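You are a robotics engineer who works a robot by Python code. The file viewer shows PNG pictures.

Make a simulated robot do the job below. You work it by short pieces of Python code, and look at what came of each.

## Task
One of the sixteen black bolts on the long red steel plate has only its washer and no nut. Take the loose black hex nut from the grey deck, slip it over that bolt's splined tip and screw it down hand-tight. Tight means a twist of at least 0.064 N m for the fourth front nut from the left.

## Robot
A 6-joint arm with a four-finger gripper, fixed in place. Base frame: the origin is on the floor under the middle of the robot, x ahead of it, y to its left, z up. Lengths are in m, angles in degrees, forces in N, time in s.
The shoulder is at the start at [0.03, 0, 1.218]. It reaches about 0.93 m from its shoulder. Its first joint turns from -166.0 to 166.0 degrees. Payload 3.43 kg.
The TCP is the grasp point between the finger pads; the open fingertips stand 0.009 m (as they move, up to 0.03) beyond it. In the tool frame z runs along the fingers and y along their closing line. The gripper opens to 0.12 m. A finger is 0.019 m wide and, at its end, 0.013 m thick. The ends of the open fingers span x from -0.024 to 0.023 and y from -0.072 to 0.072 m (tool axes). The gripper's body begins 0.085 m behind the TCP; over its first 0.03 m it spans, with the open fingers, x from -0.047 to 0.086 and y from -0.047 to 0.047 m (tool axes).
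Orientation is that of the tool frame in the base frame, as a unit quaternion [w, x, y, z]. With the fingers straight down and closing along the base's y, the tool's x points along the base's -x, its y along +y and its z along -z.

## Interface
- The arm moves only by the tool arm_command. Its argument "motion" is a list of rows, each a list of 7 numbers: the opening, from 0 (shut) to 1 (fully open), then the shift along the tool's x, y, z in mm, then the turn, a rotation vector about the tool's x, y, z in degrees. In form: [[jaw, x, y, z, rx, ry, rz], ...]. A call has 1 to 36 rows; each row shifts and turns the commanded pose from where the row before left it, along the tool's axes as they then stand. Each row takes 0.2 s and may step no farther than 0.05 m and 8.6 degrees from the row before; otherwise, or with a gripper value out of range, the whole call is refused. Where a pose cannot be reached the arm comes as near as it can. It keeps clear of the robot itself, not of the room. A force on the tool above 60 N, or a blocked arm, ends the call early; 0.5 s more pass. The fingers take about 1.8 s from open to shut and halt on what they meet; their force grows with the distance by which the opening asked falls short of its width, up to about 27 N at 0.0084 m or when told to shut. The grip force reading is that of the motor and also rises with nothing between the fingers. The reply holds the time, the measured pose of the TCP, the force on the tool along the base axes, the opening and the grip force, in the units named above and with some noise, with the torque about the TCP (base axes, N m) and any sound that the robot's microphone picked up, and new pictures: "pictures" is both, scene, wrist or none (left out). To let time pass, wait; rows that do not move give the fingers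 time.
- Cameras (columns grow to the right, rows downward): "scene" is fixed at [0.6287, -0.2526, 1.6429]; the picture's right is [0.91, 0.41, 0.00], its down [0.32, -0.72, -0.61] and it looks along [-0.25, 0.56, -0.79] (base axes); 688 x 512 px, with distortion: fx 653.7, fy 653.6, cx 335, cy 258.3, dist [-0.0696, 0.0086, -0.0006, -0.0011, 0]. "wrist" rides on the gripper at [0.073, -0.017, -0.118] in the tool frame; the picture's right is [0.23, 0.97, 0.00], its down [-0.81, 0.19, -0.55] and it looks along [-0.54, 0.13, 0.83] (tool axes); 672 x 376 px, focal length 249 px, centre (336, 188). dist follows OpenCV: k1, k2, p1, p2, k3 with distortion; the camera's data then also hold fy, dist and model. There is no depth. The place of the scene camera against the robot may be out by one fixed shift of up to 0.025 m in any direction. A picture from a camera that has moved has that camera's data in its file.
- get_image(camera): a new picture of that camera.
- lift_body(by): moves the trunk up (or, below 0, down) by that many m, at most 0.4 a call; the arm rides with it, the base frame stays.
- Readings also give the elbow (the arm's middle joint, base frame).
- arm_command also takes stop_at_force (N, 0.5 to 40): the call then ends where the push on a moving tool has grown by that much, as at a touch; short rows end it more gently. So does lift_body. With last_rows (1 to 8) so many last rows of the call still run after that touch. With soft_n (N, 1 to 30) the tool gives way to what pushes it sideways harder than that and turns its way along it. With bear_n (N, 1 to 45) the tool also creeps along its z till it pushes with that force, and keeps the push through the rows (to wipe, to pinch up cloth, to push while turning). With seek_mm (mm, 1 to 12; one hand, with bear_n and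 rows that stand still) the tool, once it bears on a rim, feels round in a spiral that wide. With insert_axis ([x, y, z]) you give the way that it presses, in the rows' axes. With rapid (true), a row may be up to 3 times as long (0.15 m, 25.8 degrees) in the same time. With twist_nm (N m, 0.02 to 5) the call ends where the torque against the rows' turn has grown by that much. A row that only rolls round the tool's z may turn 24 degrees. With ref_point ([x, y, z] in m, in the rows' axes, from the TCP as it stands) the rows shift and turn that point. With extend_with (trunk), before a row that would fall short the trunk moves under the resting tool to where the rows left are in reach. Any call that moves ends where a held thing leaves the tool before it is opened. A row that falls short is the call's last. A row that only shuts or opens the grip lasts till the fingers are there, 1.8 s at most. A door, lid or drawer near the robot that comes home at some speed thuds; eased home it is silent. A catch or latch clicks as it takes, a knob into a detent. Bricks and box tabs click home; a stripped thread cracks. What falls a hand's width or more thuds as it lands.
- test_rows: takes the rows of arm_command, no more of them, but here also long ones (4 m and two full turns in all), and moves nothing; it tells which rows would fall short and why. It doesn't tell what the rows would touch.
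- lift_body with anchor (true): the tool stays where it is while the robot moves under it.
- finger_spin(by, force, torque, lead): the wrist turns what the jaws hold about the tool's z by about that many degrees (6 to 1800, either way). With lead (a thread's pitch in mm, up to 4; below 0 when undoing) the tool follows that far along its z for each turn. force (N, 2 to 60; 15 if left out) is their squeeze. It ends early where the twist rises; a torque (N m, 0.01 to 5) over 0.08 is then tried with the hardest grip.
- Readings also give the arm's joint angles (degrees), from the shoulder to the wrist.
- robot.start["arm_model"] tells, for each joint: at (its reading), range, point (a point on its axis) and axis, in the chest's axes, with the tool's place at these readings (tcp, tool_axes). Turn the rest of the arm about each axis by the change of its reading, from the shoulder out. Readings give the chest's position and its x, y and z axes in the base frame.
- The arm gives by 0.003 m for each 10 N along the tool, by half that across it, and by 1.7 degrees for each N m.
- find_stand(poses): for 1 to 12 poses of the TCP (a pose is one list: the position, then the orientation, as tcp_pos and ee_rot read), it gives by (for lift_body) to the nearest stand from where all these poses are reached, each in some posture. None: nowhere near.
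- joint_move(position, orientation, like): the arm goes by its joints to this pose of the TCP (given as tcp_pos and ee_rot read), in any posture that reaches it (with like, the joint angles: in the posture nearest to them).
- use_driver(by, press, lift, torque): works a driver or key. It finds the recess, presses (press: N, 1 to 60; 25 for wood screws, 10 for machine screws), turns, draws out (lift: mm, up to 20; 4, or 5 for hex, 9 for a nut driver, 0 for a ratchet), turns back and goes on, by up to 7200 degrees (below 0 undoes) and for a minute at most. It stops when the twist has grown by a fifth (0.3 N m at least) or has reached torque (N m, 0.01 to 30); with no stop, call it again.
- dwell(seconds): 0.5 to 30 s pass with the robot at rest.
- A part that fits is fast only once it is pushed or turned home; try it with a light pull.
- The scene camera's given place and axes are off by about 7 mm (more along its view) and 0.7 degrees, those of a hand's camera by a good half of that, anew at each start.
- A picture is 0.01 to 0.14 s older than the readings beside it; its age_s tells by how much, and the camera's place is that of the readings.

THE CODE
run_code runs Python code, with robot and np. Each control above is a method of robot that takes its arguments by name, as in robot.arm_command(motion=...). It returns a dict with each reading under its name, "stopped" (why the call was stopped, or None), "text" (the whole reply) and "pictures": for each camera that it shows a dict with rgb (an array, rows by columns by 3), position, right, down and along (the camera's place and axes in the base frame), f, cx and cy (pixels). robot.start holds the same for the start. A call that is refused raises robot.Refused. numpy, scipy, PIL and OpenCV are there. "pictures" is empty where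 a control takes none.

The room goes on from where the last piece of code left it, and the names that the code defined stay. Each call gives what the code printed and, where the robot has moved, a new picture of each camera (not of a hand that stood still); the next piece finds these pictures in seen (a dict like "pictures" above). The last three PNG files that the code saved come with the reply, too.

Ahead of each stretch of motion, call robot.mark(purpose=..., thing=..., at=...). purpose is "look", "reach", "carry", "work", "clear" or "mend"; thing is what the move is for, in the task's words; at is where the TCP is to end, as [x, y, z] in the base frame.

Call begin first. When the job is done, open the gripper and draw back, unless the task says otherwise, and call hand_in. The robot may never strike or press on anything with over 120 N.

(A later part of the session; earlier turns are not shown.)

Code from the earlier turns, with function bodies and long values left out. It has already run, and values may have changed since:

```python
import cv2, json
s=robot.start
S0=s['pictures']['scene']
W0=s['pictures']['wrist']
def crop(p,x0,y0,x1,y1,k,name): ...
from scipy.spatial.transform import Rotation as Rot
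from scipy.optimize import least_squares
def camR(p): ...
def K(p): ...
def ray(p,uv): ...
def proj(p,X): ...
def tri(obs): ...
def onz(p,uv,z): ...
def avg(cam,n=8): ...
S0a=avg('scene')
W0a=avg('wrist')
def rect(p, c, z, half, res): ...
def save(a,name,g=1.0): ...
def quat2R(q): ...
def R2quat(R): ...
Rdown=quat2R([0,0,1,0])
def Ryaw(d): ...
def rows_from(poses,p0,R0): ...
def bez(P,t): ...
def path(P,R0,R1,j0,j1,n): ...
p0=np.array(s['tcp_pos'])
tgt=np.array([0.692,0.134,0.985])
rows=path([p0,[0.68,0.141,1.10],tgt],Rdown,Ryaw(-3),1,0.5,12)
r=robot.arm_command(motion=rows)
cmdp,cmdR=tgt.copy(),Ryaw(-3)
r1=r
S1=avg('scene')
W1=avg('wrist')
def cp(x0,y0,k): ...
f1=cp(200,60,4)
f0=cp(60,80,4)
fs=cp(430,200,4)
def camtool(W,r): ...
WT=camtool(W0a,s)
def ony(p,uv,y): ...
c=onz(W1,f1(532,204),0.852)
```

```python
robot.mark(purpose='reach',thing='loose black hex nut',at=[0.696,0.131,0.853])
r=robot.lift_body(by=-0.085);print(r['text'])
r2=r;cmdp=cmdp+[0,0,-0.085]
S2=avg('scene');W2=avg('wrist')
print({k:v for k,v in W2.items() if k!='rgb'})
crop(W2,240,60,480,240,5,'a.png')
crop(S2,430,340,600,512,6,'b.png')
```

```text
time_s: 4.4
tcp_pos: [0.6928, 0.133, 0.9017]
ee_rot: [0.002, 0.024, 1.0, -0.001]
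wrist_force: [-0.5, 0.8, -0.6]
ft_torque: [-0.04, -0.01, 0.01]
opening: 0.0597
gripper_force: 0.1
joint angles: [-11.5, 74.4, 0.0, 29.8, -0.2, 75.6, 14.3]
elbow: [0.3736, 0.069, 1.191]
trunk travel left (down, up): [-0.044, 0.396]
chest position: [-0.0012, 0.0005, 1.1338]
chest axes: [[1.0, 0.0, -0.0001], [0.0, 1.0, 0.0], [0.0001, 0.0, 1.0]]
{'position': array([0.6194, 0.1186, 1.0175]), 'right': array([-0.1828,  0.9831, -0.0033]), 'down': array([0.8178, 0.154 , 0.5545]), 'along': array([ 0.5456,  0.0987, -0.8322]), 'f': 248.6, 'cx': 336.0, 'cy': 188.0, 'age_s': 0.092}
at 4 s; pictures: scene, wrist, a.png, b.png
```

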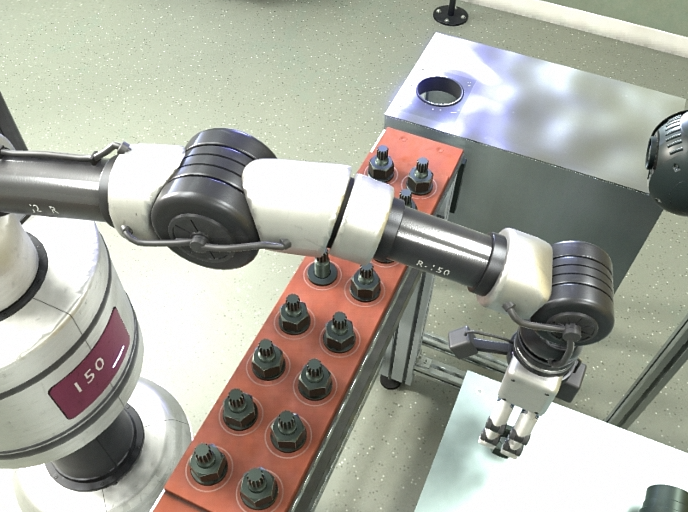

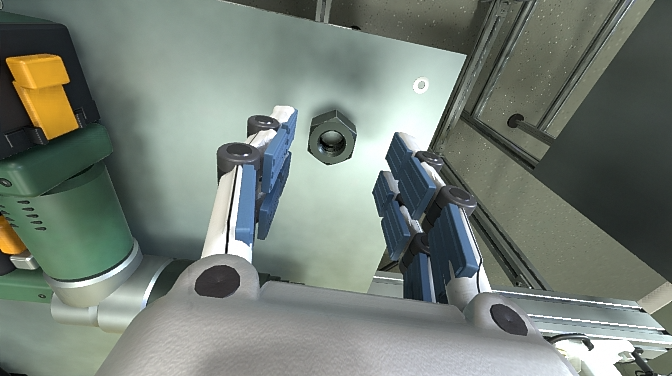

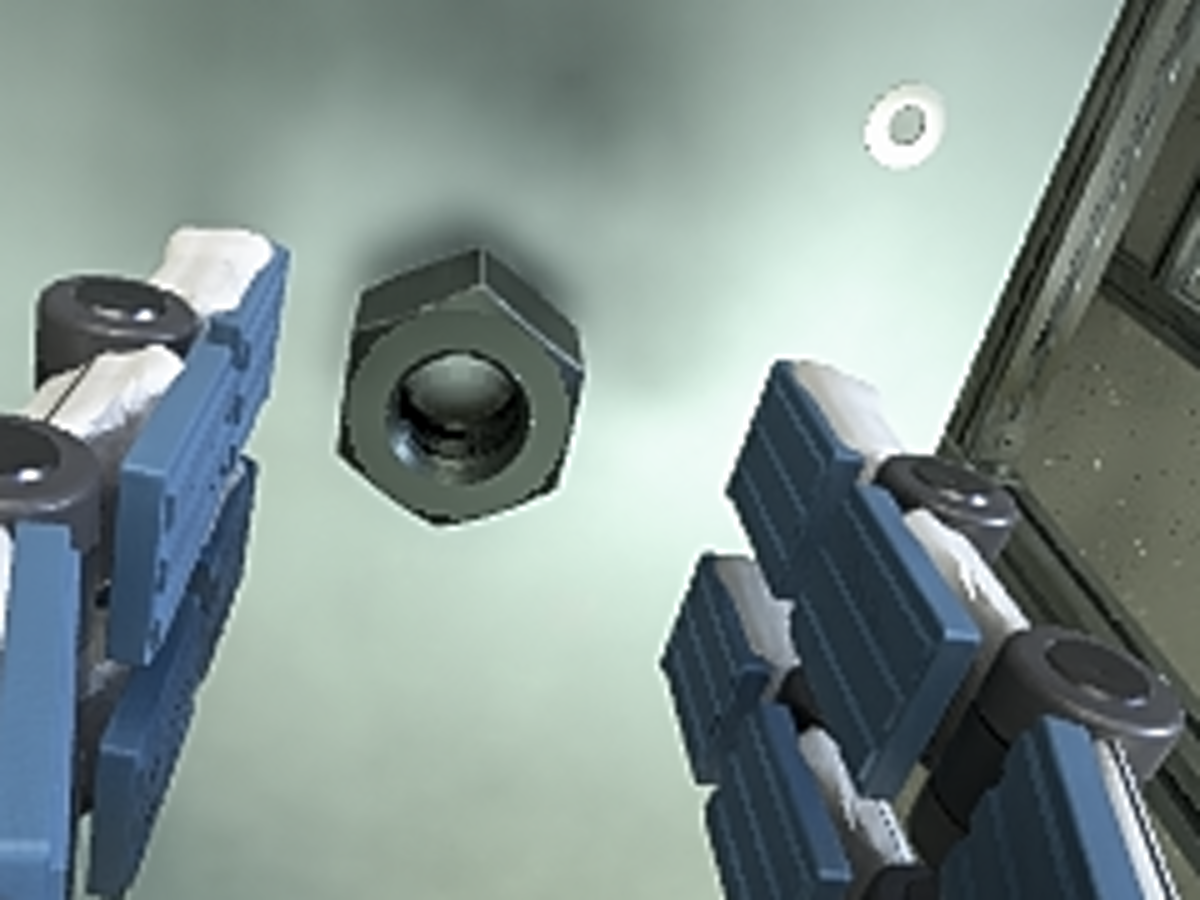

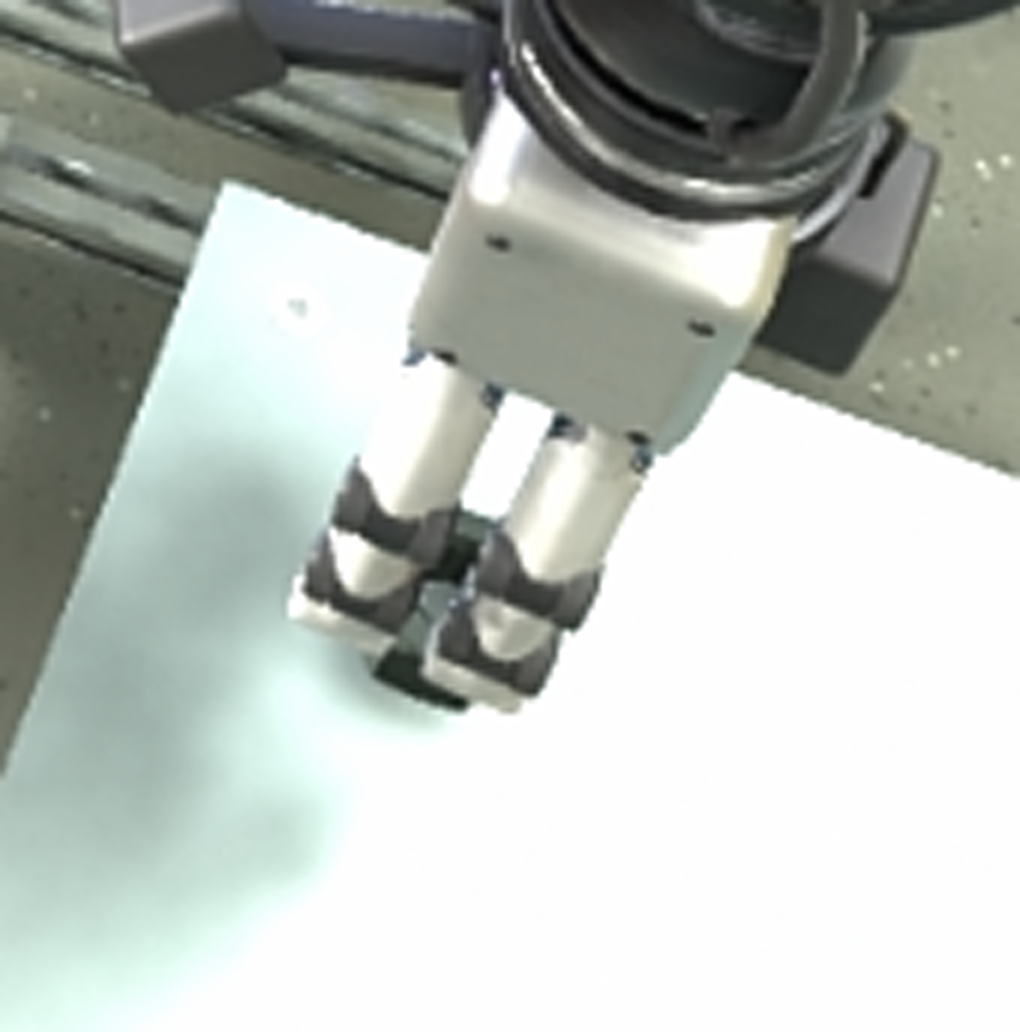

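```python
from scipy.ndimage import map_coordinates,gaussian_filter
def samp(p,X,ch=None):
    uv=proj(p,X);im=p['rgb'].astype(float);im=im.mean(2) if ch is None else im[...,ch]
    v=map_coordinates(im,[uv[:,1],uv[:,0]],order=1,cval=np.nan);return v
def ringfit(p,c0,z,r0=0.0272):
    th=np.linspace(0,2*np.pi,120,endpoint=False)
    im=p['rgb'][...,1].astype(float); hp=np.clip(gaussian_filter(im,0.5)-cv2.medianBlur(im.astype(np.float32),5),0,25)
    red=gaussian_filter((p['rgb'][...,0].astype(float)-p['rgb'][...,1]>20).astype(float),0.8)>0.8
    hp=gaussian_filter(hp*red,0.6)
    def sc(q):
        uv=proj(p,np.c_[q[0]+q[2]*np.cos(th),q[1]+q[2]*np.sin(th),np.full(len(th),z)])
        return -map_coordinates(hp,[uv[:,1],uv[:,0]],order=1).mean()
    best=min(((sc([c0[0]+a,c0[1]+b,rr]),[c0[0]+a,c0[1]+b,rr]) for a in np.arange(-.006,.0061,.001) for b in np.arange(-.006,.0061,.001) for rr in [r0-.0007,r0,r0+.0007]),key=lambda t:t[0])
    from scipy.optimize import minimize
    q0=np.array(best[1]);o=minimize(sc,q0,method='Nelder-Mead',options=dict(initial_simplex=[q0,*(q0+0.0005*np.eye(3))],xatol=1e-6))
    return o.x,-o.fun
ys=[0.456,0.386,0.316,0.246,0.162,0.092,0.022,-0.048];xs=[0.385,0.450]
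ringobs={}
for nm,p in [('S',S0a),('W0',W0a)]:
    for i,x in enumerate(xs):
        for j,y in enumerate(ys):
            uv=proj(p,[x,y,0.895])[0]
            if uv[1]<-8: continue
            pp=S2 if (nm=='S' and j==0) else p
            q,scv=ringfit(pp,(x,y),0.895);print(nm,i,j,q,round(scv,1))
            ringobs[nm,i,j]=(proj(p,[q[0],q[1],0.895])[0],scv)
crop(W0a,300,0,570,120,6,'a.png')
crop(S2,350,130,470,210,8,'b.png')
print(camtool(W2,r2)['position'])
```

```text
S 0 0 [0.3859 0.4687 0.0268] 6.3
S 0 1 [0.385  0.3945 0.0273] 6.8
S 0 2 [0.384  0.3207 0.0278] 9.0
S 0 3 [0.3846 0.2461 0.0267] 13.2
S 0 4 [0.3837 0.1586 0.0273] 9.1
S 0 5 [0.3827 0.0839 0.0279] 9.8
S 0 6 [0.3837 0.0104 0.0266] 10.8
S 0 7 [ 0.3899 -0.0417  0.0267] 2.0
S 1 0 [0.451  0.4685 0.0279] 9.6
S 1 1 [0.4518 0.3937 0.0268] 7.7
S 1 2 [0.4509 0.3206 0.0272] 8.4
S 1 3 [0.4499 0.2458 0.0279] 8.3
S 1 4 [0.4506 0.1583 0.0267] 9.3
S 1 5 [0.4497 0.0835 0.0273] 10.6
S 1 6 [0.4488 0.0101 0.0279] 13.0
S 1 7 [ 0.4561 -0.0443  0.0278] 2.4
W0 0 0 [0.3867 0.4543 0.0249] 10.1
W0 0 1 [0.3862 0.3844 0.0256] 8.9
W0 0 2 [0.3864 0.3158 0.0259] 8.9
W0 1 0 [0.4475 0.4545 0.0259] 10.0
W0 1 1 [0.449  0.3846 0.025 ] 11.1
W0 1 2 [0.4488 0.316  0.0256] 14.2
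W0 1 3 [0.4486 0.2455 0.0261] 16.8
W0 1 4 [0.45   0.1632 0.0251] 14.8
W0 1 5 [0.4497 0.0929 0.0256] 7.4
W0 1 6 [0.4493 0.0237 0.0263] 5.6
[ 0.0722 -0.0181 -0.1161]
at 4 s; pictures: a.png, b.png
```

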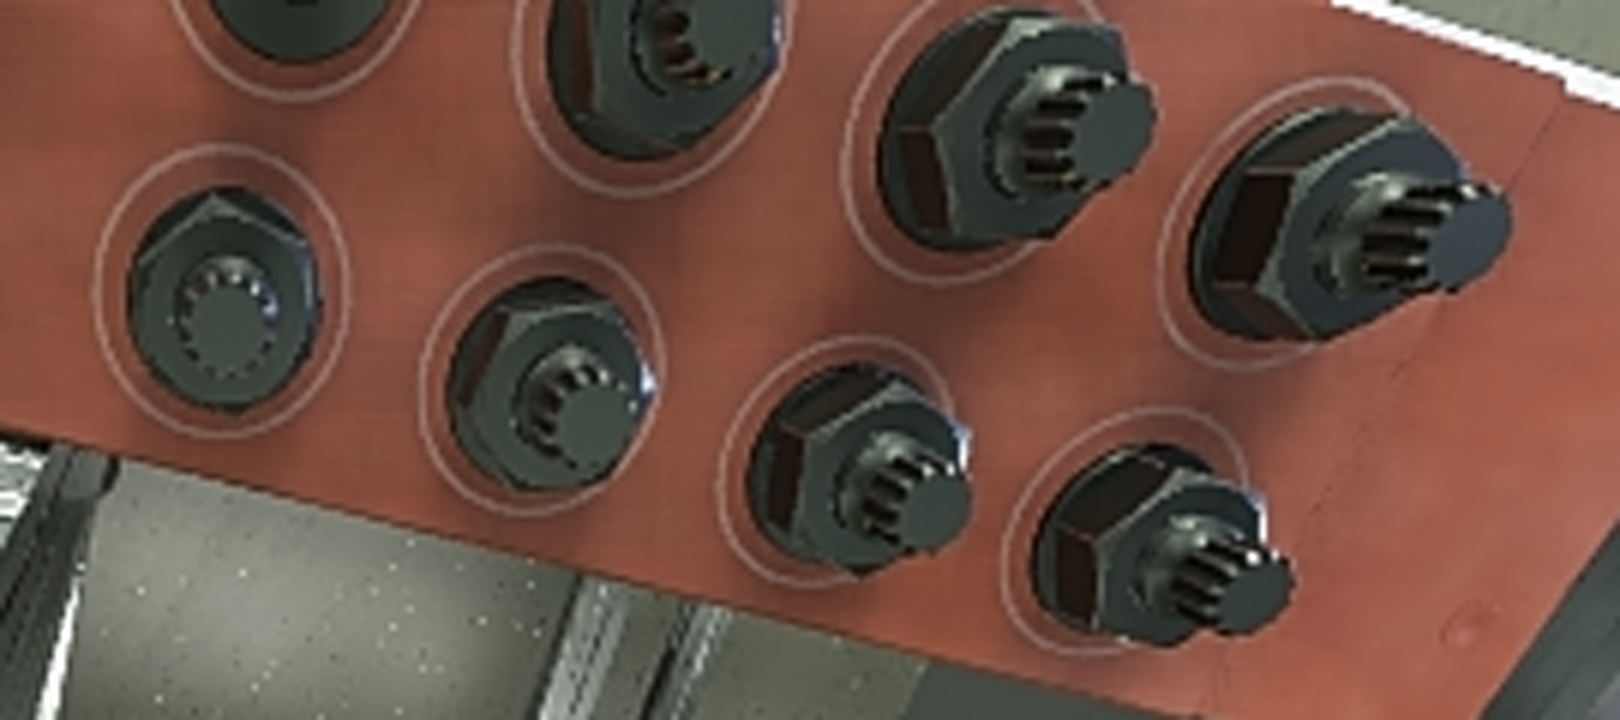

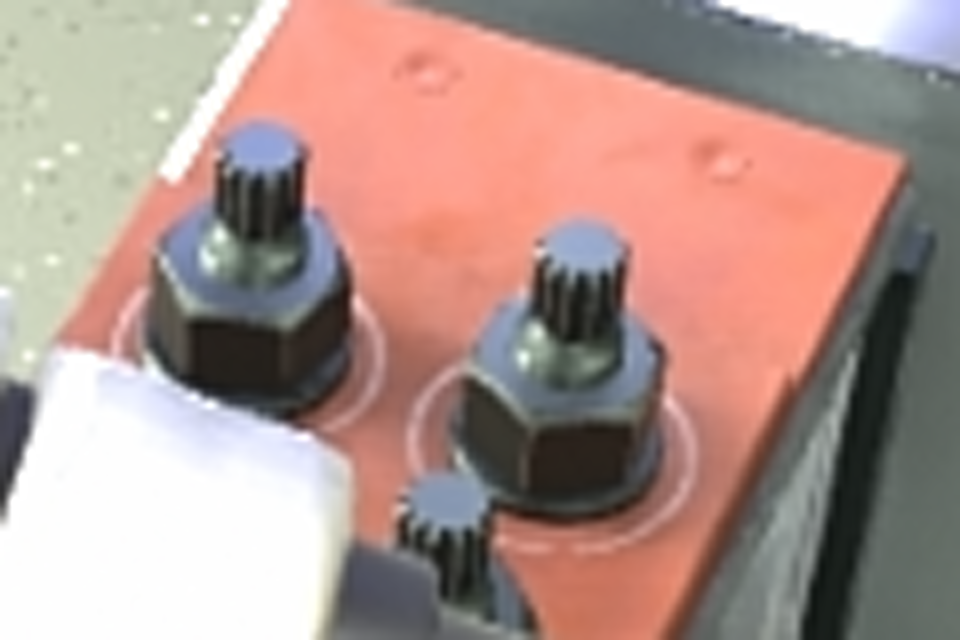

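```python
f2=cp(240,60,5);fs2=cp(430,340,6);fw0=cp(300,0,6);fs3=cp(350,130,8);fsa=cp(260,210,6);fsb=cp(150,100,3);fsg=cp(320,0,5);fwc=cp(180,0,4)
Tm_p=np.array([0.0728,-0.0175,-0.1175]);Tm_R=camR(WT)
def toolpose(W):
    R=camR(W)@Tm_R.T;return W['position']-R@Tm_p,R
views={'W0':W0a,'W1':W1,'W2':W2}
for k,v in views.items(): print(k,toolpose(v)[0],np.degrees((Rot.from_matrix(toolpose(v)[1])*Rdown.inv()).as_rotvec()))
obs=[] # (view,point,uv,sigma)
obs+=[('W0','nut',f0(750,381),.5),('W1','nut',f1(532,204),.3),('W2','nut',f2(458,419),.3),('S','nut',cp(465,400,10)(413,372),.4)]
obs+=[('W0','screw',f0(896,295),.3),('W1','screw',f1(792,33),.3),('W2','screw',f2(905,125),.3),('S','screw',fs2(298,307),.4)]
obs+=[('W0','corner',f0(955,256),.8),('W1','corner',(429.5,45.5),.8),('W2','corner',(466,55),.8),('S','corner',fs2(224,182),.8)]
for (nm,i,j),(uv,scv) in ringobs.items():
    if scv>6: obs.append((nm,('ring',i,j),uv,.4))
tips={('W0',1,3):fw0(228,330),('W0',1,2):fw0(597,425),('W0',1,1):fw0(935,512),('W0',1,0):fw0(1255,597),('W0',0,1):fw0(1113,133),('W0',0,0):fw0(1466,240),('W0',1,4):fwc(314,138),('W0',1,5):fwc(36,62),
('S',0,0):fs3(261,150),('S',1,0):fs3(581,251),('S',1,1):fs3(447,501),('S',0,3):fsa(371,241),('S',1,3):fsa(641,343),('S',1,2):fsa(765,108),('S',0,4):fsa(196,536),('S',1,4):fsa(479,641),('S',0,2):fsa(505,20),('S',1,5):fsb(493,793),('S',0,5):fsb(348,732),('S',0,6):fsb(258,884),('S',1,6):fsb(410,950),('S',0,7):fsb(160,1049),('S',1,7):fsb(317,1124)}
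for (nm,i,j),uv in tips.items(): obs.append((nm,('tip',i,j),uv,.5))
# gripper screws in scene (tool-frame points)
gobs=[('W0','g1',fsg(354,336)),('W0','g2',fsg(541,387)),('W0','g3',fsg(339,523)),('W0','g4',fsg(514,573)),
('W1','g1',fs(415,546)),('W1','g2',fs(567,607)),('W1','g3',fs(372,639)),('W1','g4',fs(516,698)),
('W2','g1',fs2(498,242)),('W2','g2',fs2(702,328)),('W2','g3',fs2(445,356)),('W2','g4',fs2(638,438))]
fobs=[(f1(783,289),0,.02985,0),(f1(741,393),1,.02985,0),(f1(724,443),2,.02985,0),(f1(688,530),3,.02985,0),(f1(391,198),0,-.02985,0),(f1(366,370),2,-.02985,0),
(f0(696,108),0,-.05985,1),(f0(696,245),1,-.05985,1),(f0(694,303),2,-.05985,1),(f0(694,415),3,-.05985,1),((452,155.5),0,.05985,1),((437.5,179.5),1,.05985,1),((431,194.5),2,.05985,1),((418.5,216),3,.05985,1)]
def mk(base,pos,R):
    q={k:v for k,v in base.items()};q['position']=pos;q['right'],q['down'],q['along']=R.T;return q
rv2=lambda v:Rot.from_rotvec(v).as_matrix()
def bundle(extra_pts={}):
    P=dict(wp=np.zeros(3),wr=np.zeros(3),sp=np.zeros(3),sr=np.zeros(3),nut=np.array([.696,.129,.84]),screw=np.array([.647,.189,.82]),corner=np.array([.62,.214,.82]),
      gx=np.array([.382,.452]),gy=np.array([.47,.395,.32,.246,.158,.083,.008,-.068]),gz=np.array([.87,.93]),gyaw=np.zeros(1),
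      g=np.array([0,.022,-.045,-.15,-.09]),fz=np.array([.029,.009]),fx=np.array([-.0005,.014,.009]),fy=np.zeros(1))
    P.update(extra_pts)
    for k in views: P['d'+k]=np.zeros(6)
    keys=list(P);sz=np.cumsum([0]+[len(P[k]) for k in keys])
    def un(x): return {k:x[sz[i]:sz[i+1]] for i,k in enumerate(keys)}
    def cams(Q):
        C={};T={}
        wt=mk(WT,Tm_p+Q['wp'],rv2(Q['wr'])@Tm_R)
        for k,W in views.items():
            p,R=toolpose(W);p=p+Q['d'+k][:3];R=rv2(Q['d'+k][3:])@R;T[k]=(p,R)
            C[k]=mk(W,p+R@wt['position'],R@camR(wt))
        C['S']=mk(S0a,S0['position']+Q['sp'],rv2(Q['sr'])@camR(S0));return C,T,wt
    def pt(Q,n):
        if isinstance(n,tuple):
            v=np.array([Q['gx'][n[1]]-.382,Q['gy'][n[2]]-.246,0]);return rv2([0,0,Q['gyaw'][0]])@v+[.382,.246,Q['gz'][int(n[0]=='tip')]]
        return Q[n]
    def res(x):
        Q=un(x);C,T,wt=cams(Q);r=[]
        for v,n,uv,sg in obs: r+=list((proj(C[v],pt(Q,n))[0]-uv)/sg)
        g=Q['g'];G={'g1':[g[0]+g[1],g[2],g[3]],'g2':[g[0]-g[1],g[2],g[3]],'g3':[g[0]+g[1],g[2],g[4]],'g4':[g[0]-g[1],g[2],g[4]]}
        for v,n,uv in gobs: r+=list((proj(C['S'],T[v][0]+T[v][1]@np.array(G[n]))[0]-uv)/.4)
        a,b,c=Q['fx'];FX=[a+b+c,a+b-c,a-b+c,a-b-c]
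        for uv,i,y,zi in fobs: r+=list((proj(wt,[FX[i],y+np.sign(y)*Q['fy'][0],Q['fz'][zi]])[0]-uv)/.7)
        r+=list(Q['wp']/.003)+list(Q['wr']/np.radians(.35))+list(Q['sp']/.015)+list(Q['sr']/np.radians(.6))
        r+=[(a+.0004)/.0004,(b+c-.0232)/.0005,(Q['fz'][1]-.009)/.0007,Q['fy'][0]/.0005,(g[0]+.0004)/.001]
        for k in views: r+=list(Q['d'+k][:3]/.0004)+list(Q['d'+k][3:]/np.radians(.08))
        return np.array(r)
    o=least_squares(res,np.concatenate([P[k] for k in keys]),x_scale=0.001,loss='soft_l1',f_scale=2)
    Q=un(o.x);sd=un(np.sqrt(np.diag(np.linalg.pinv(o.jac.T@o.jac))))
    for k in keys: print(k,Q[k],'+-',sd[k])
    print('rms',np.sqrt(np.mean(o.fun**2)),np.abs(o.fun).max(),np.argmax(np.abs(o.fun)))
    return (Q,*cams(Q),pt)
Q,C,T,wt,pt=bundle()
save(rect(C['W2'],Q['nut'],Q['nut'][2]-0.001,0.035,0.00007),'a.png',0.6)
```

```text
W0 [0.4947 0.2556 1.132 ] [0. 0. 0.]
W1 [0.6931 0.1319 0.9851] [-0.1532 -0.1657 -2.7332]
W2 [0.6932 0.132  0.9001] [-0.254  -0.0988 -2.7726]
wp [-0.004  -0.001  -0.0004] +- [0.0006 0.0005 0.001 ]
wr [-0.0055 -0.0003  0.0068] +- [0.0027 0.0025 0.002 ]
sp [ 0.0038 -0.009  -0.0164] +- [0.002  0.0022 0.0027]
sr [ 0.0027 -0.0048 -0.0003] +- [0.0026 0.0019 0.0022]
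nut [0.7011 0.1281 0.8386] +- [0.0009 0.0005 0.0018]
screw [0.6514 0.1887 0.8163] +- [0.0007 0.0007 0.0019]
corner [0.6264 0.214  0.8151] +- [0.0008 0.0013 0.0027]
gx [0.388  0.4552] +- [0.0009 0.0008]
gy [ 0.4739  0.3984  0.3235  0.2474  0.158   0.0826  0.0076 -0.0672] +- [0.0015 0.0012 0.001  0.0008 0.0007 0.0007 0.0008 0.001 ]
gz [0.8667 0.9221] +- [0.0016 0.0015]
gyaw [-0.0032] +- [0.0022]
g [-0.0006  0.0176 -0.0444 -0.1408 -0.0987] +- [0.0007 0.0001 0.0014 0.0021 0.0021]
fz [0.0275 0.009 ] +- [0.0009 0.0007]
fx [-0.0003  0.014   0.0092] +- [0.0004 0.0002 0.0001]
fy [0.0002] +- [0.0003]
dW0 [-0.0001 -0.0002 -0.0001  0.0003  0.0001 -0.0005] +- [0.0004 0.0004 0.0004 0.0013 0.0013 0.0013]
dW1 [ 0.     -0.      0.0001 -0.0004  0.0002  0.0002] +- [0.0003 0.0003 0.0004 0.0011 0.0011 0.0013]
dW2 [ 0.0001  0.0002 -0.      0.0003 -0.0003 -0.0002] +- [0.0003 0.0003 0.0004 0.0013 0.0012 0.0013]
rms 0.6112315871763401 2.9231407496248254 163
at 4 s; pictures: a.png
```

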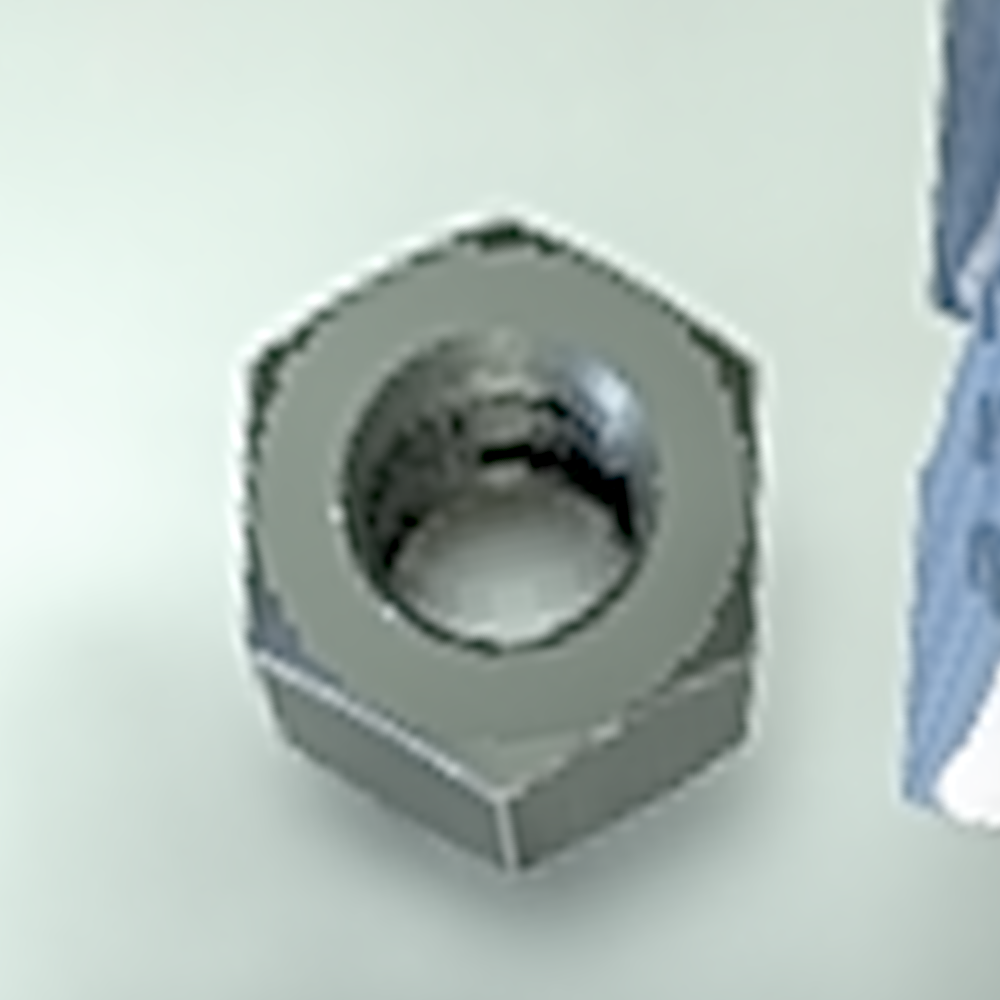

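```python
def cur(W):
    p,R=toolpose(W);return p,Rot.from_matrix(R)
def wcal(W):
    p,R=toolpose(W);return mk(W,p+R@wt['position'],R@camR(wt))
def scal(S): return mk(S,C['S']['position'],camR(C['S']))
p,R=cur(W2)
tgt=np.array([0.7011,0.128,0.851])
rows=path([p,[tgt[0],tgt[1],0.885],tgt],R,Ryaw(0),0.5,0.45,6)
robot.mark(purpose='reach',thing='loose black hex nut',at=list(tgt))
r=robot.arm_command(motion=rows);print(r['text']);r3=r
S3=avg('scene');W3=avg('wrist');p,R=cur(W3);print(p,np.degrees((R*Rdown.inv()).as_rotvec()))
crop(W3,240,80,480,260,5,'a.png')
save(rect(wcal(W3),p,0.8376,0.04,0.00008),'b.png',0.6)
```

```text
time_s: 6.0
tcp_pos: [0.7012, 0.1297, 0.853]
ee_rot: [-0.001, 0.002, 1.0, 0.002]
wrist_force: [0.6, 0.3, -0.8]
ft_torque: [0.03, 0.03, -0.03]
opening: 0.0557
gripper_force: 0.1
joint angles: [-10.8, 87.3, 0.0, 11.4, 0.2, 81.4, 11.1]
elbow: [0.377, 0.0685, 1.1152]
joints allow a turn about the tool's z of: [160.0, -180.0]
trunk travel left (down, up): [-0.044, 0.396]
chest position: [-0.0012, 0.0005, 1.1336]
chest axes: [[1.0, 0.0, -0.0001], [0.0, 1.0, 0.0], [0.0001, 0.0, 1.0]]
[0.7007 0.1277 0.8512] [ 0.1839  0.2463 -0.4149]
at 6 s; pictures: scene, wrist, a.png, b.png
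```

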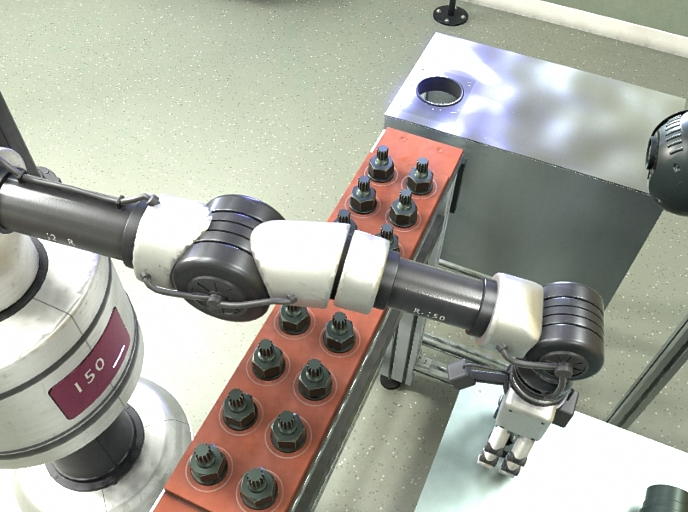

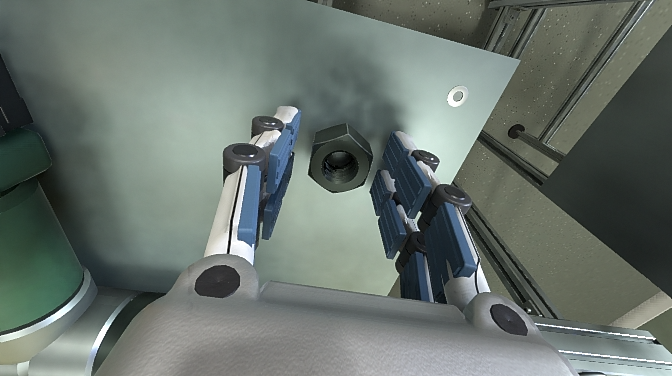

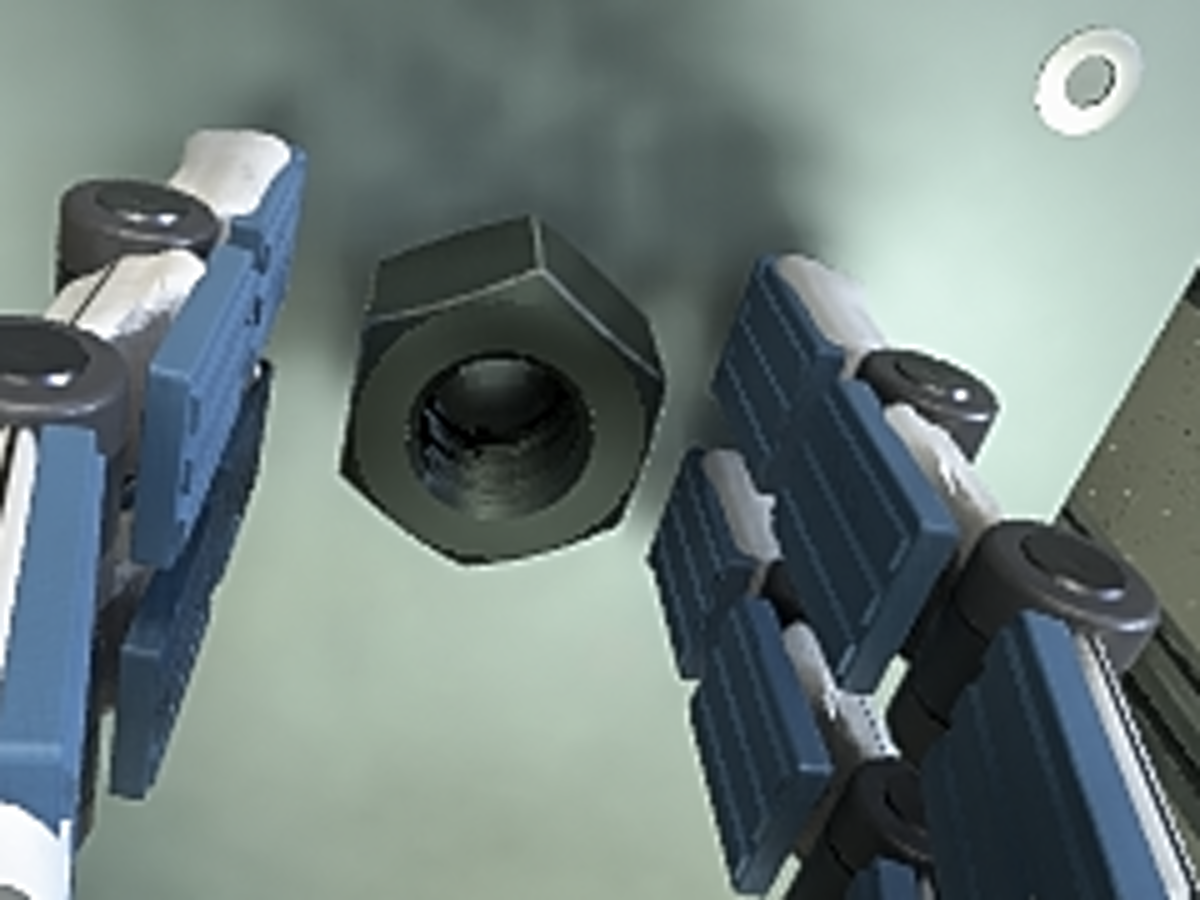

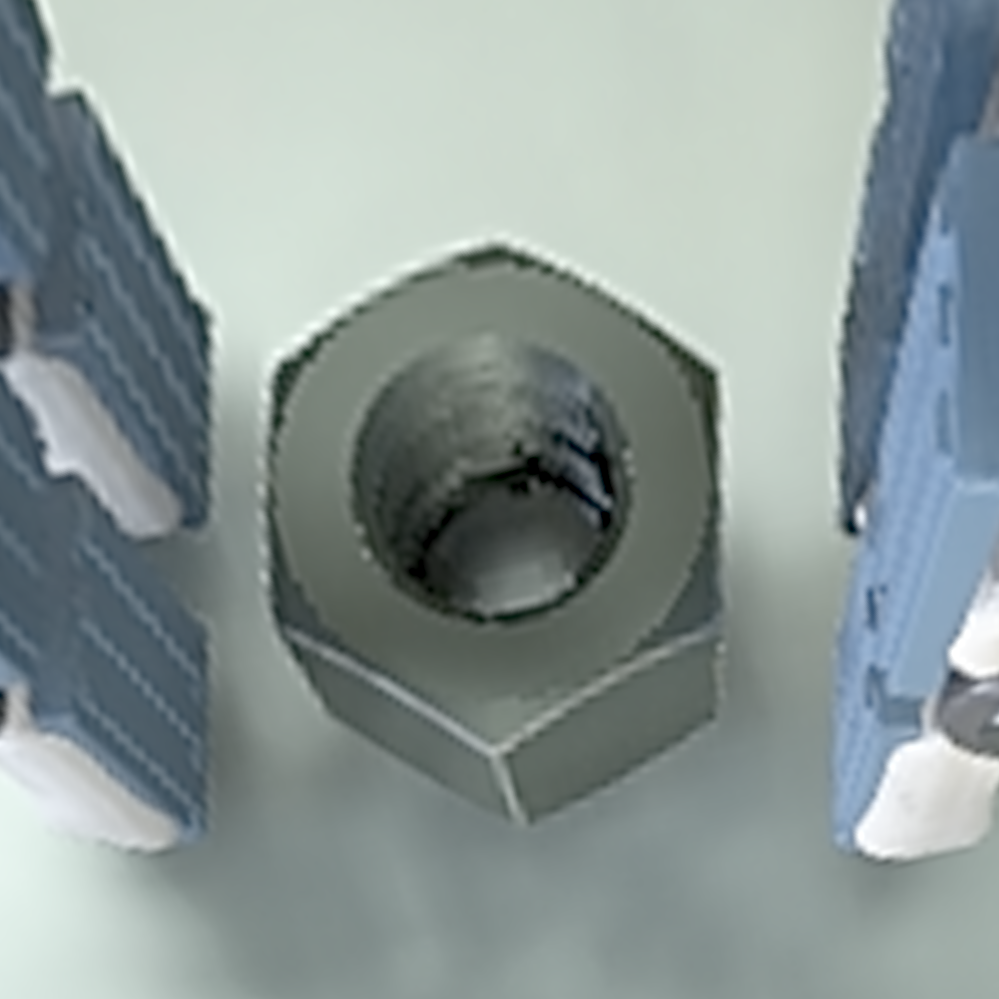

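```python
JG=0.2
r=robot.arm_command(motion=[[JG,0,0,0,0,0,0]]);print(r['text']);r4=r
S4=avg('scene');W4=avg('wrist');p,R=cur(W4);print(p,np.degrees((R*Rdown.inv()).as_rotvec()))
crop(W4,240,80,480,260,5,'a.png')
save(rect(wcal(W4),p,0.8386,0.04,0.00008),'b.png',0.6)
```

```text
time_s: 7.0
tcp_pos: [0.701, 0.1298, 0.8533]
ee_rot: [-0.001, 0.002, 1.0, 0.002]
wrist_force: [0.8, -0.2, 0.6]
mean force: [0.11, -0.12, 0.22]
ft_torque: [-0.02, 0.03, 0.0]
opening: 0.0355
gripper_force: 26.9
joint angles: [-10.8, 87.2, 0.0, 11.5, 0.2, 81.4, 11.1]
elbow: [0.377, 0.0685, 1.1152]
joints allow a turn about the tool's z of: [160.0, -180.0]
trunk travel left (down, up): [-0.044, 0.396]
chest position: [-0.0013, 0.0005, 1.1336]
chest axes: [[1.0, 0.0, 0.0], [0.0, 1.0, 0.0], [0.0, 0.0, 1.0]]
[0.7006 0.1278 0.8515] [ 0.1852  0.2572 -0.4151]
at 7 s; pictures: scene, wrist, a.png, b.png
```

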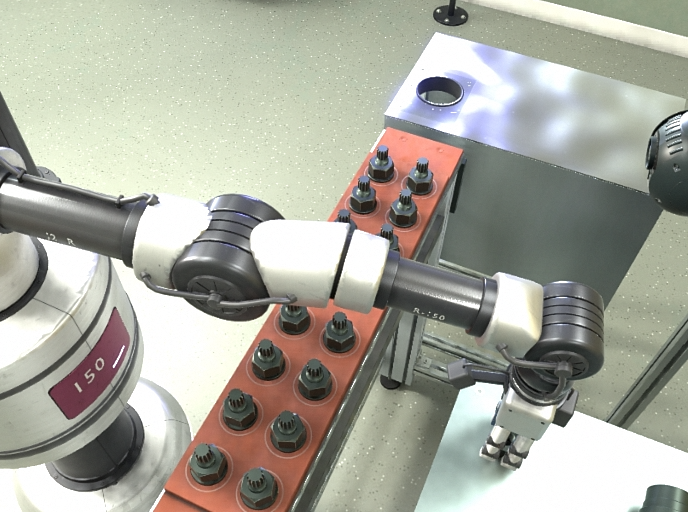

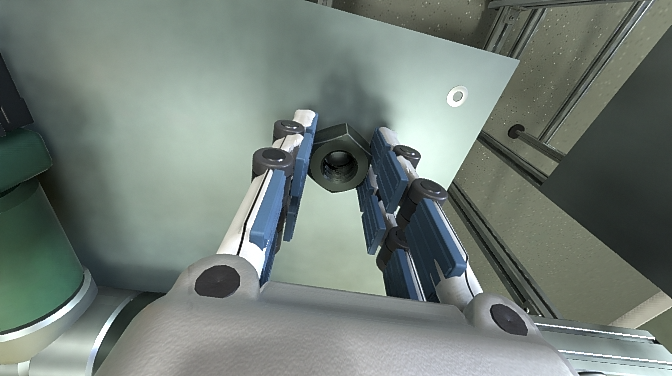

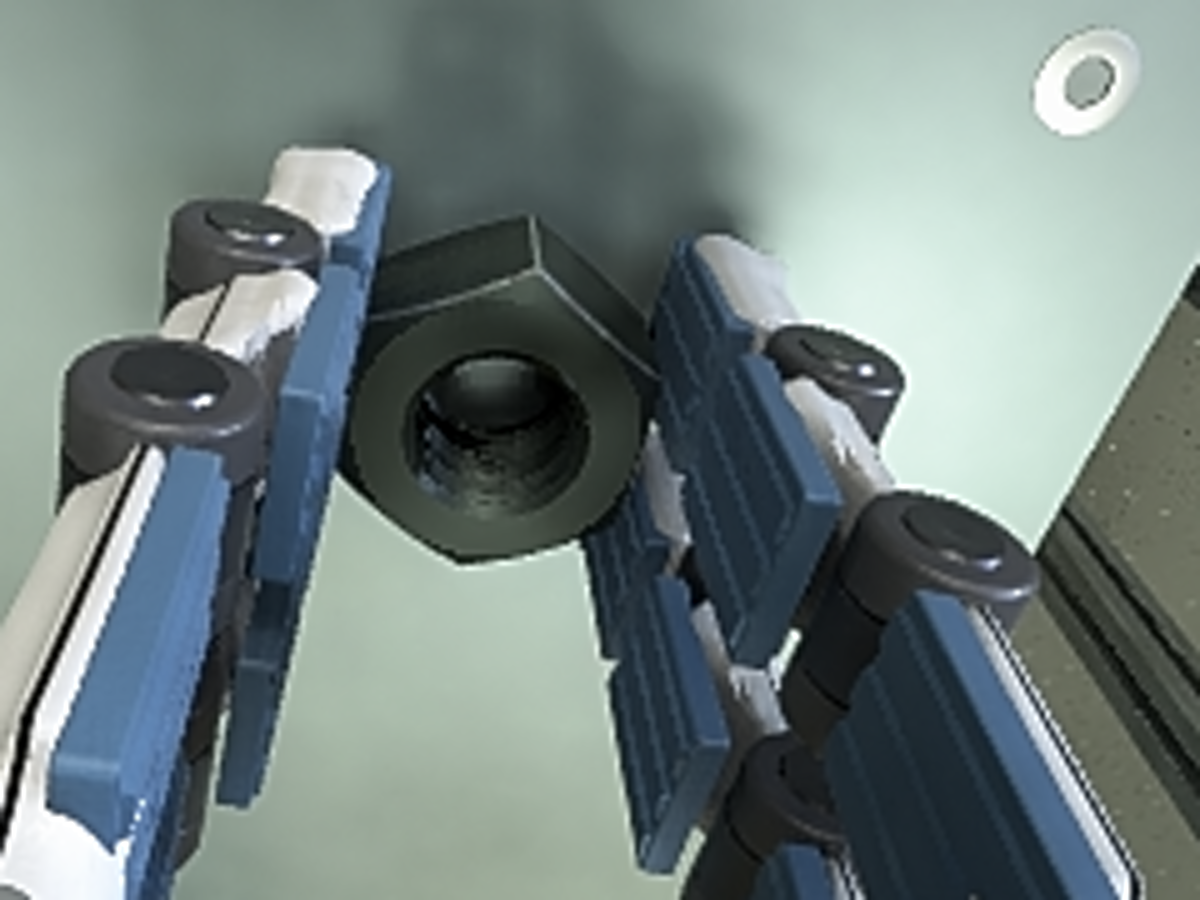

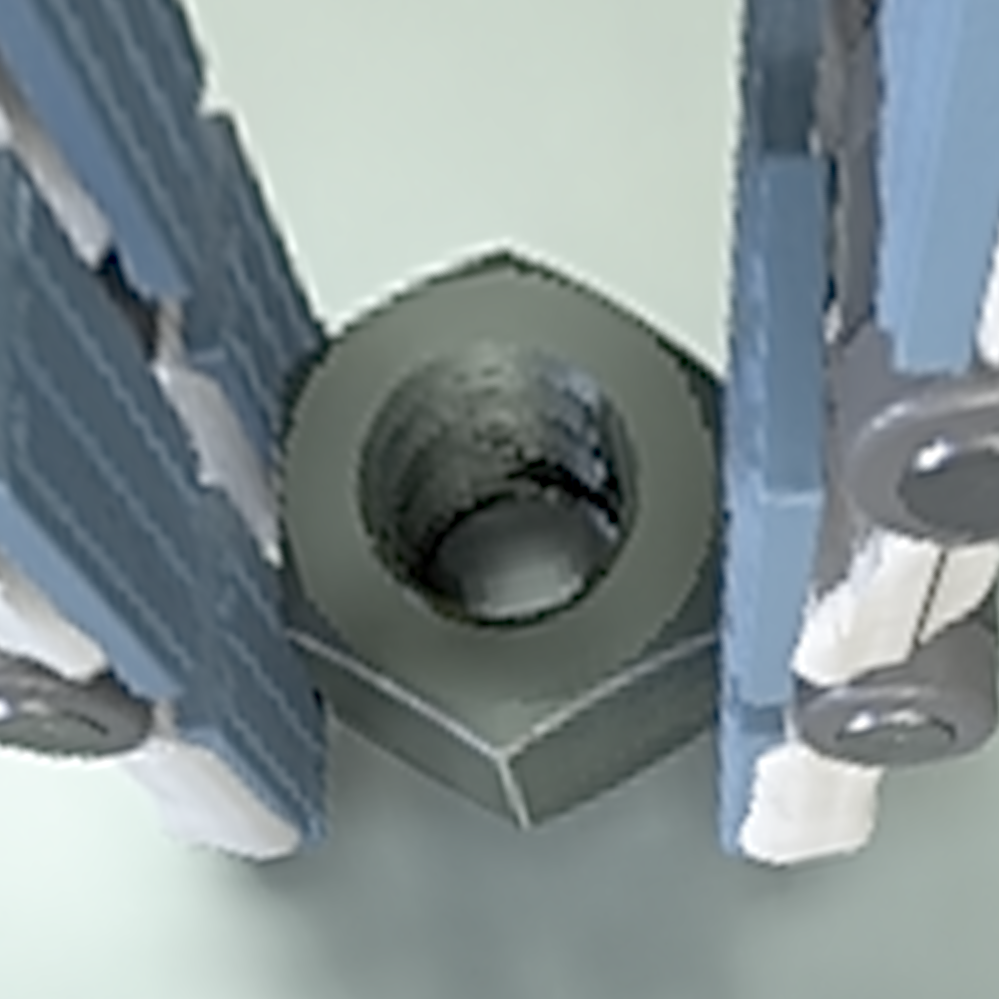

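```python
p,R=cur(W4)
tgt=np.array([0.406,0.245,1.0])
rows=path([p,p+[-0.004,0.001,0.09],[0.62,0.16,1.06],[0.45,0.232,1.07],tgt],R,Ryaw(0),JG,JG,17)
t=robot.test_rows(motion=rows)['text'];print(t,np.abs(np.linalg.norm(np.array(rows)[:,1:4],axis=1)).max())
assert 'every row' in t
robot.mark(purpose='carry',thing='loose black hex nut',at=[0.387,0.2474,0.94])
r=robot.arm_command(motion=rows);print(r['text']);r5=r
S5=avg('scene');W5=avg('wrist');p,R=cur(W5);print(p,np.degrees((R*Rdown.inv()).as_rotvec()))
crop(W5,220,40,460,220,5,'a.png')
crop(S5,240,100,420,320,5,'b.png')
save(rect(wcal(W5),[0.388,0.2474],0.9221,0.04,0.00008),'c.png',0.6)
```

```text
every row is in reach 39.21905120187348
time_s: 8.9
tcp_pos: [0.6579, 0.1465, 0.959]
ee_rot: [-0.001, 0.002, 1.0, 0.002]
wrist_force: [0.0, 0.6, 0.1]
ft_torque: [0.0, -0.01, 0.0]
opening: 0.0234
gripper_force: 0.1
joint angles: [-13.1, 60.0, 0.0, 49.2, 0.2, 70.8, 13.4]
elbow: [0.347, 0.0743, 1.2803]
joints allow a turn about the tool's z of: [160.0, -180.0]
trunk travel left (down, up): [-0.047, 0.393]
chest position: [-0.0007, -0.0004, 1.1349]
chest axes: [[1.0, 0.0, 0.0004], [0.0, 1.0, 0.0], [-0.0004, 0.0, 1.0]]
stopped in row 7: the held thing left the tool; the commanded pose is now the measured one
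[0.6581 0.1452 0.9585] [ 0.0949  0.0654 -0.286 ]
at 9 s; pictures: scene, wrist, a.png, b.png, c.png
```

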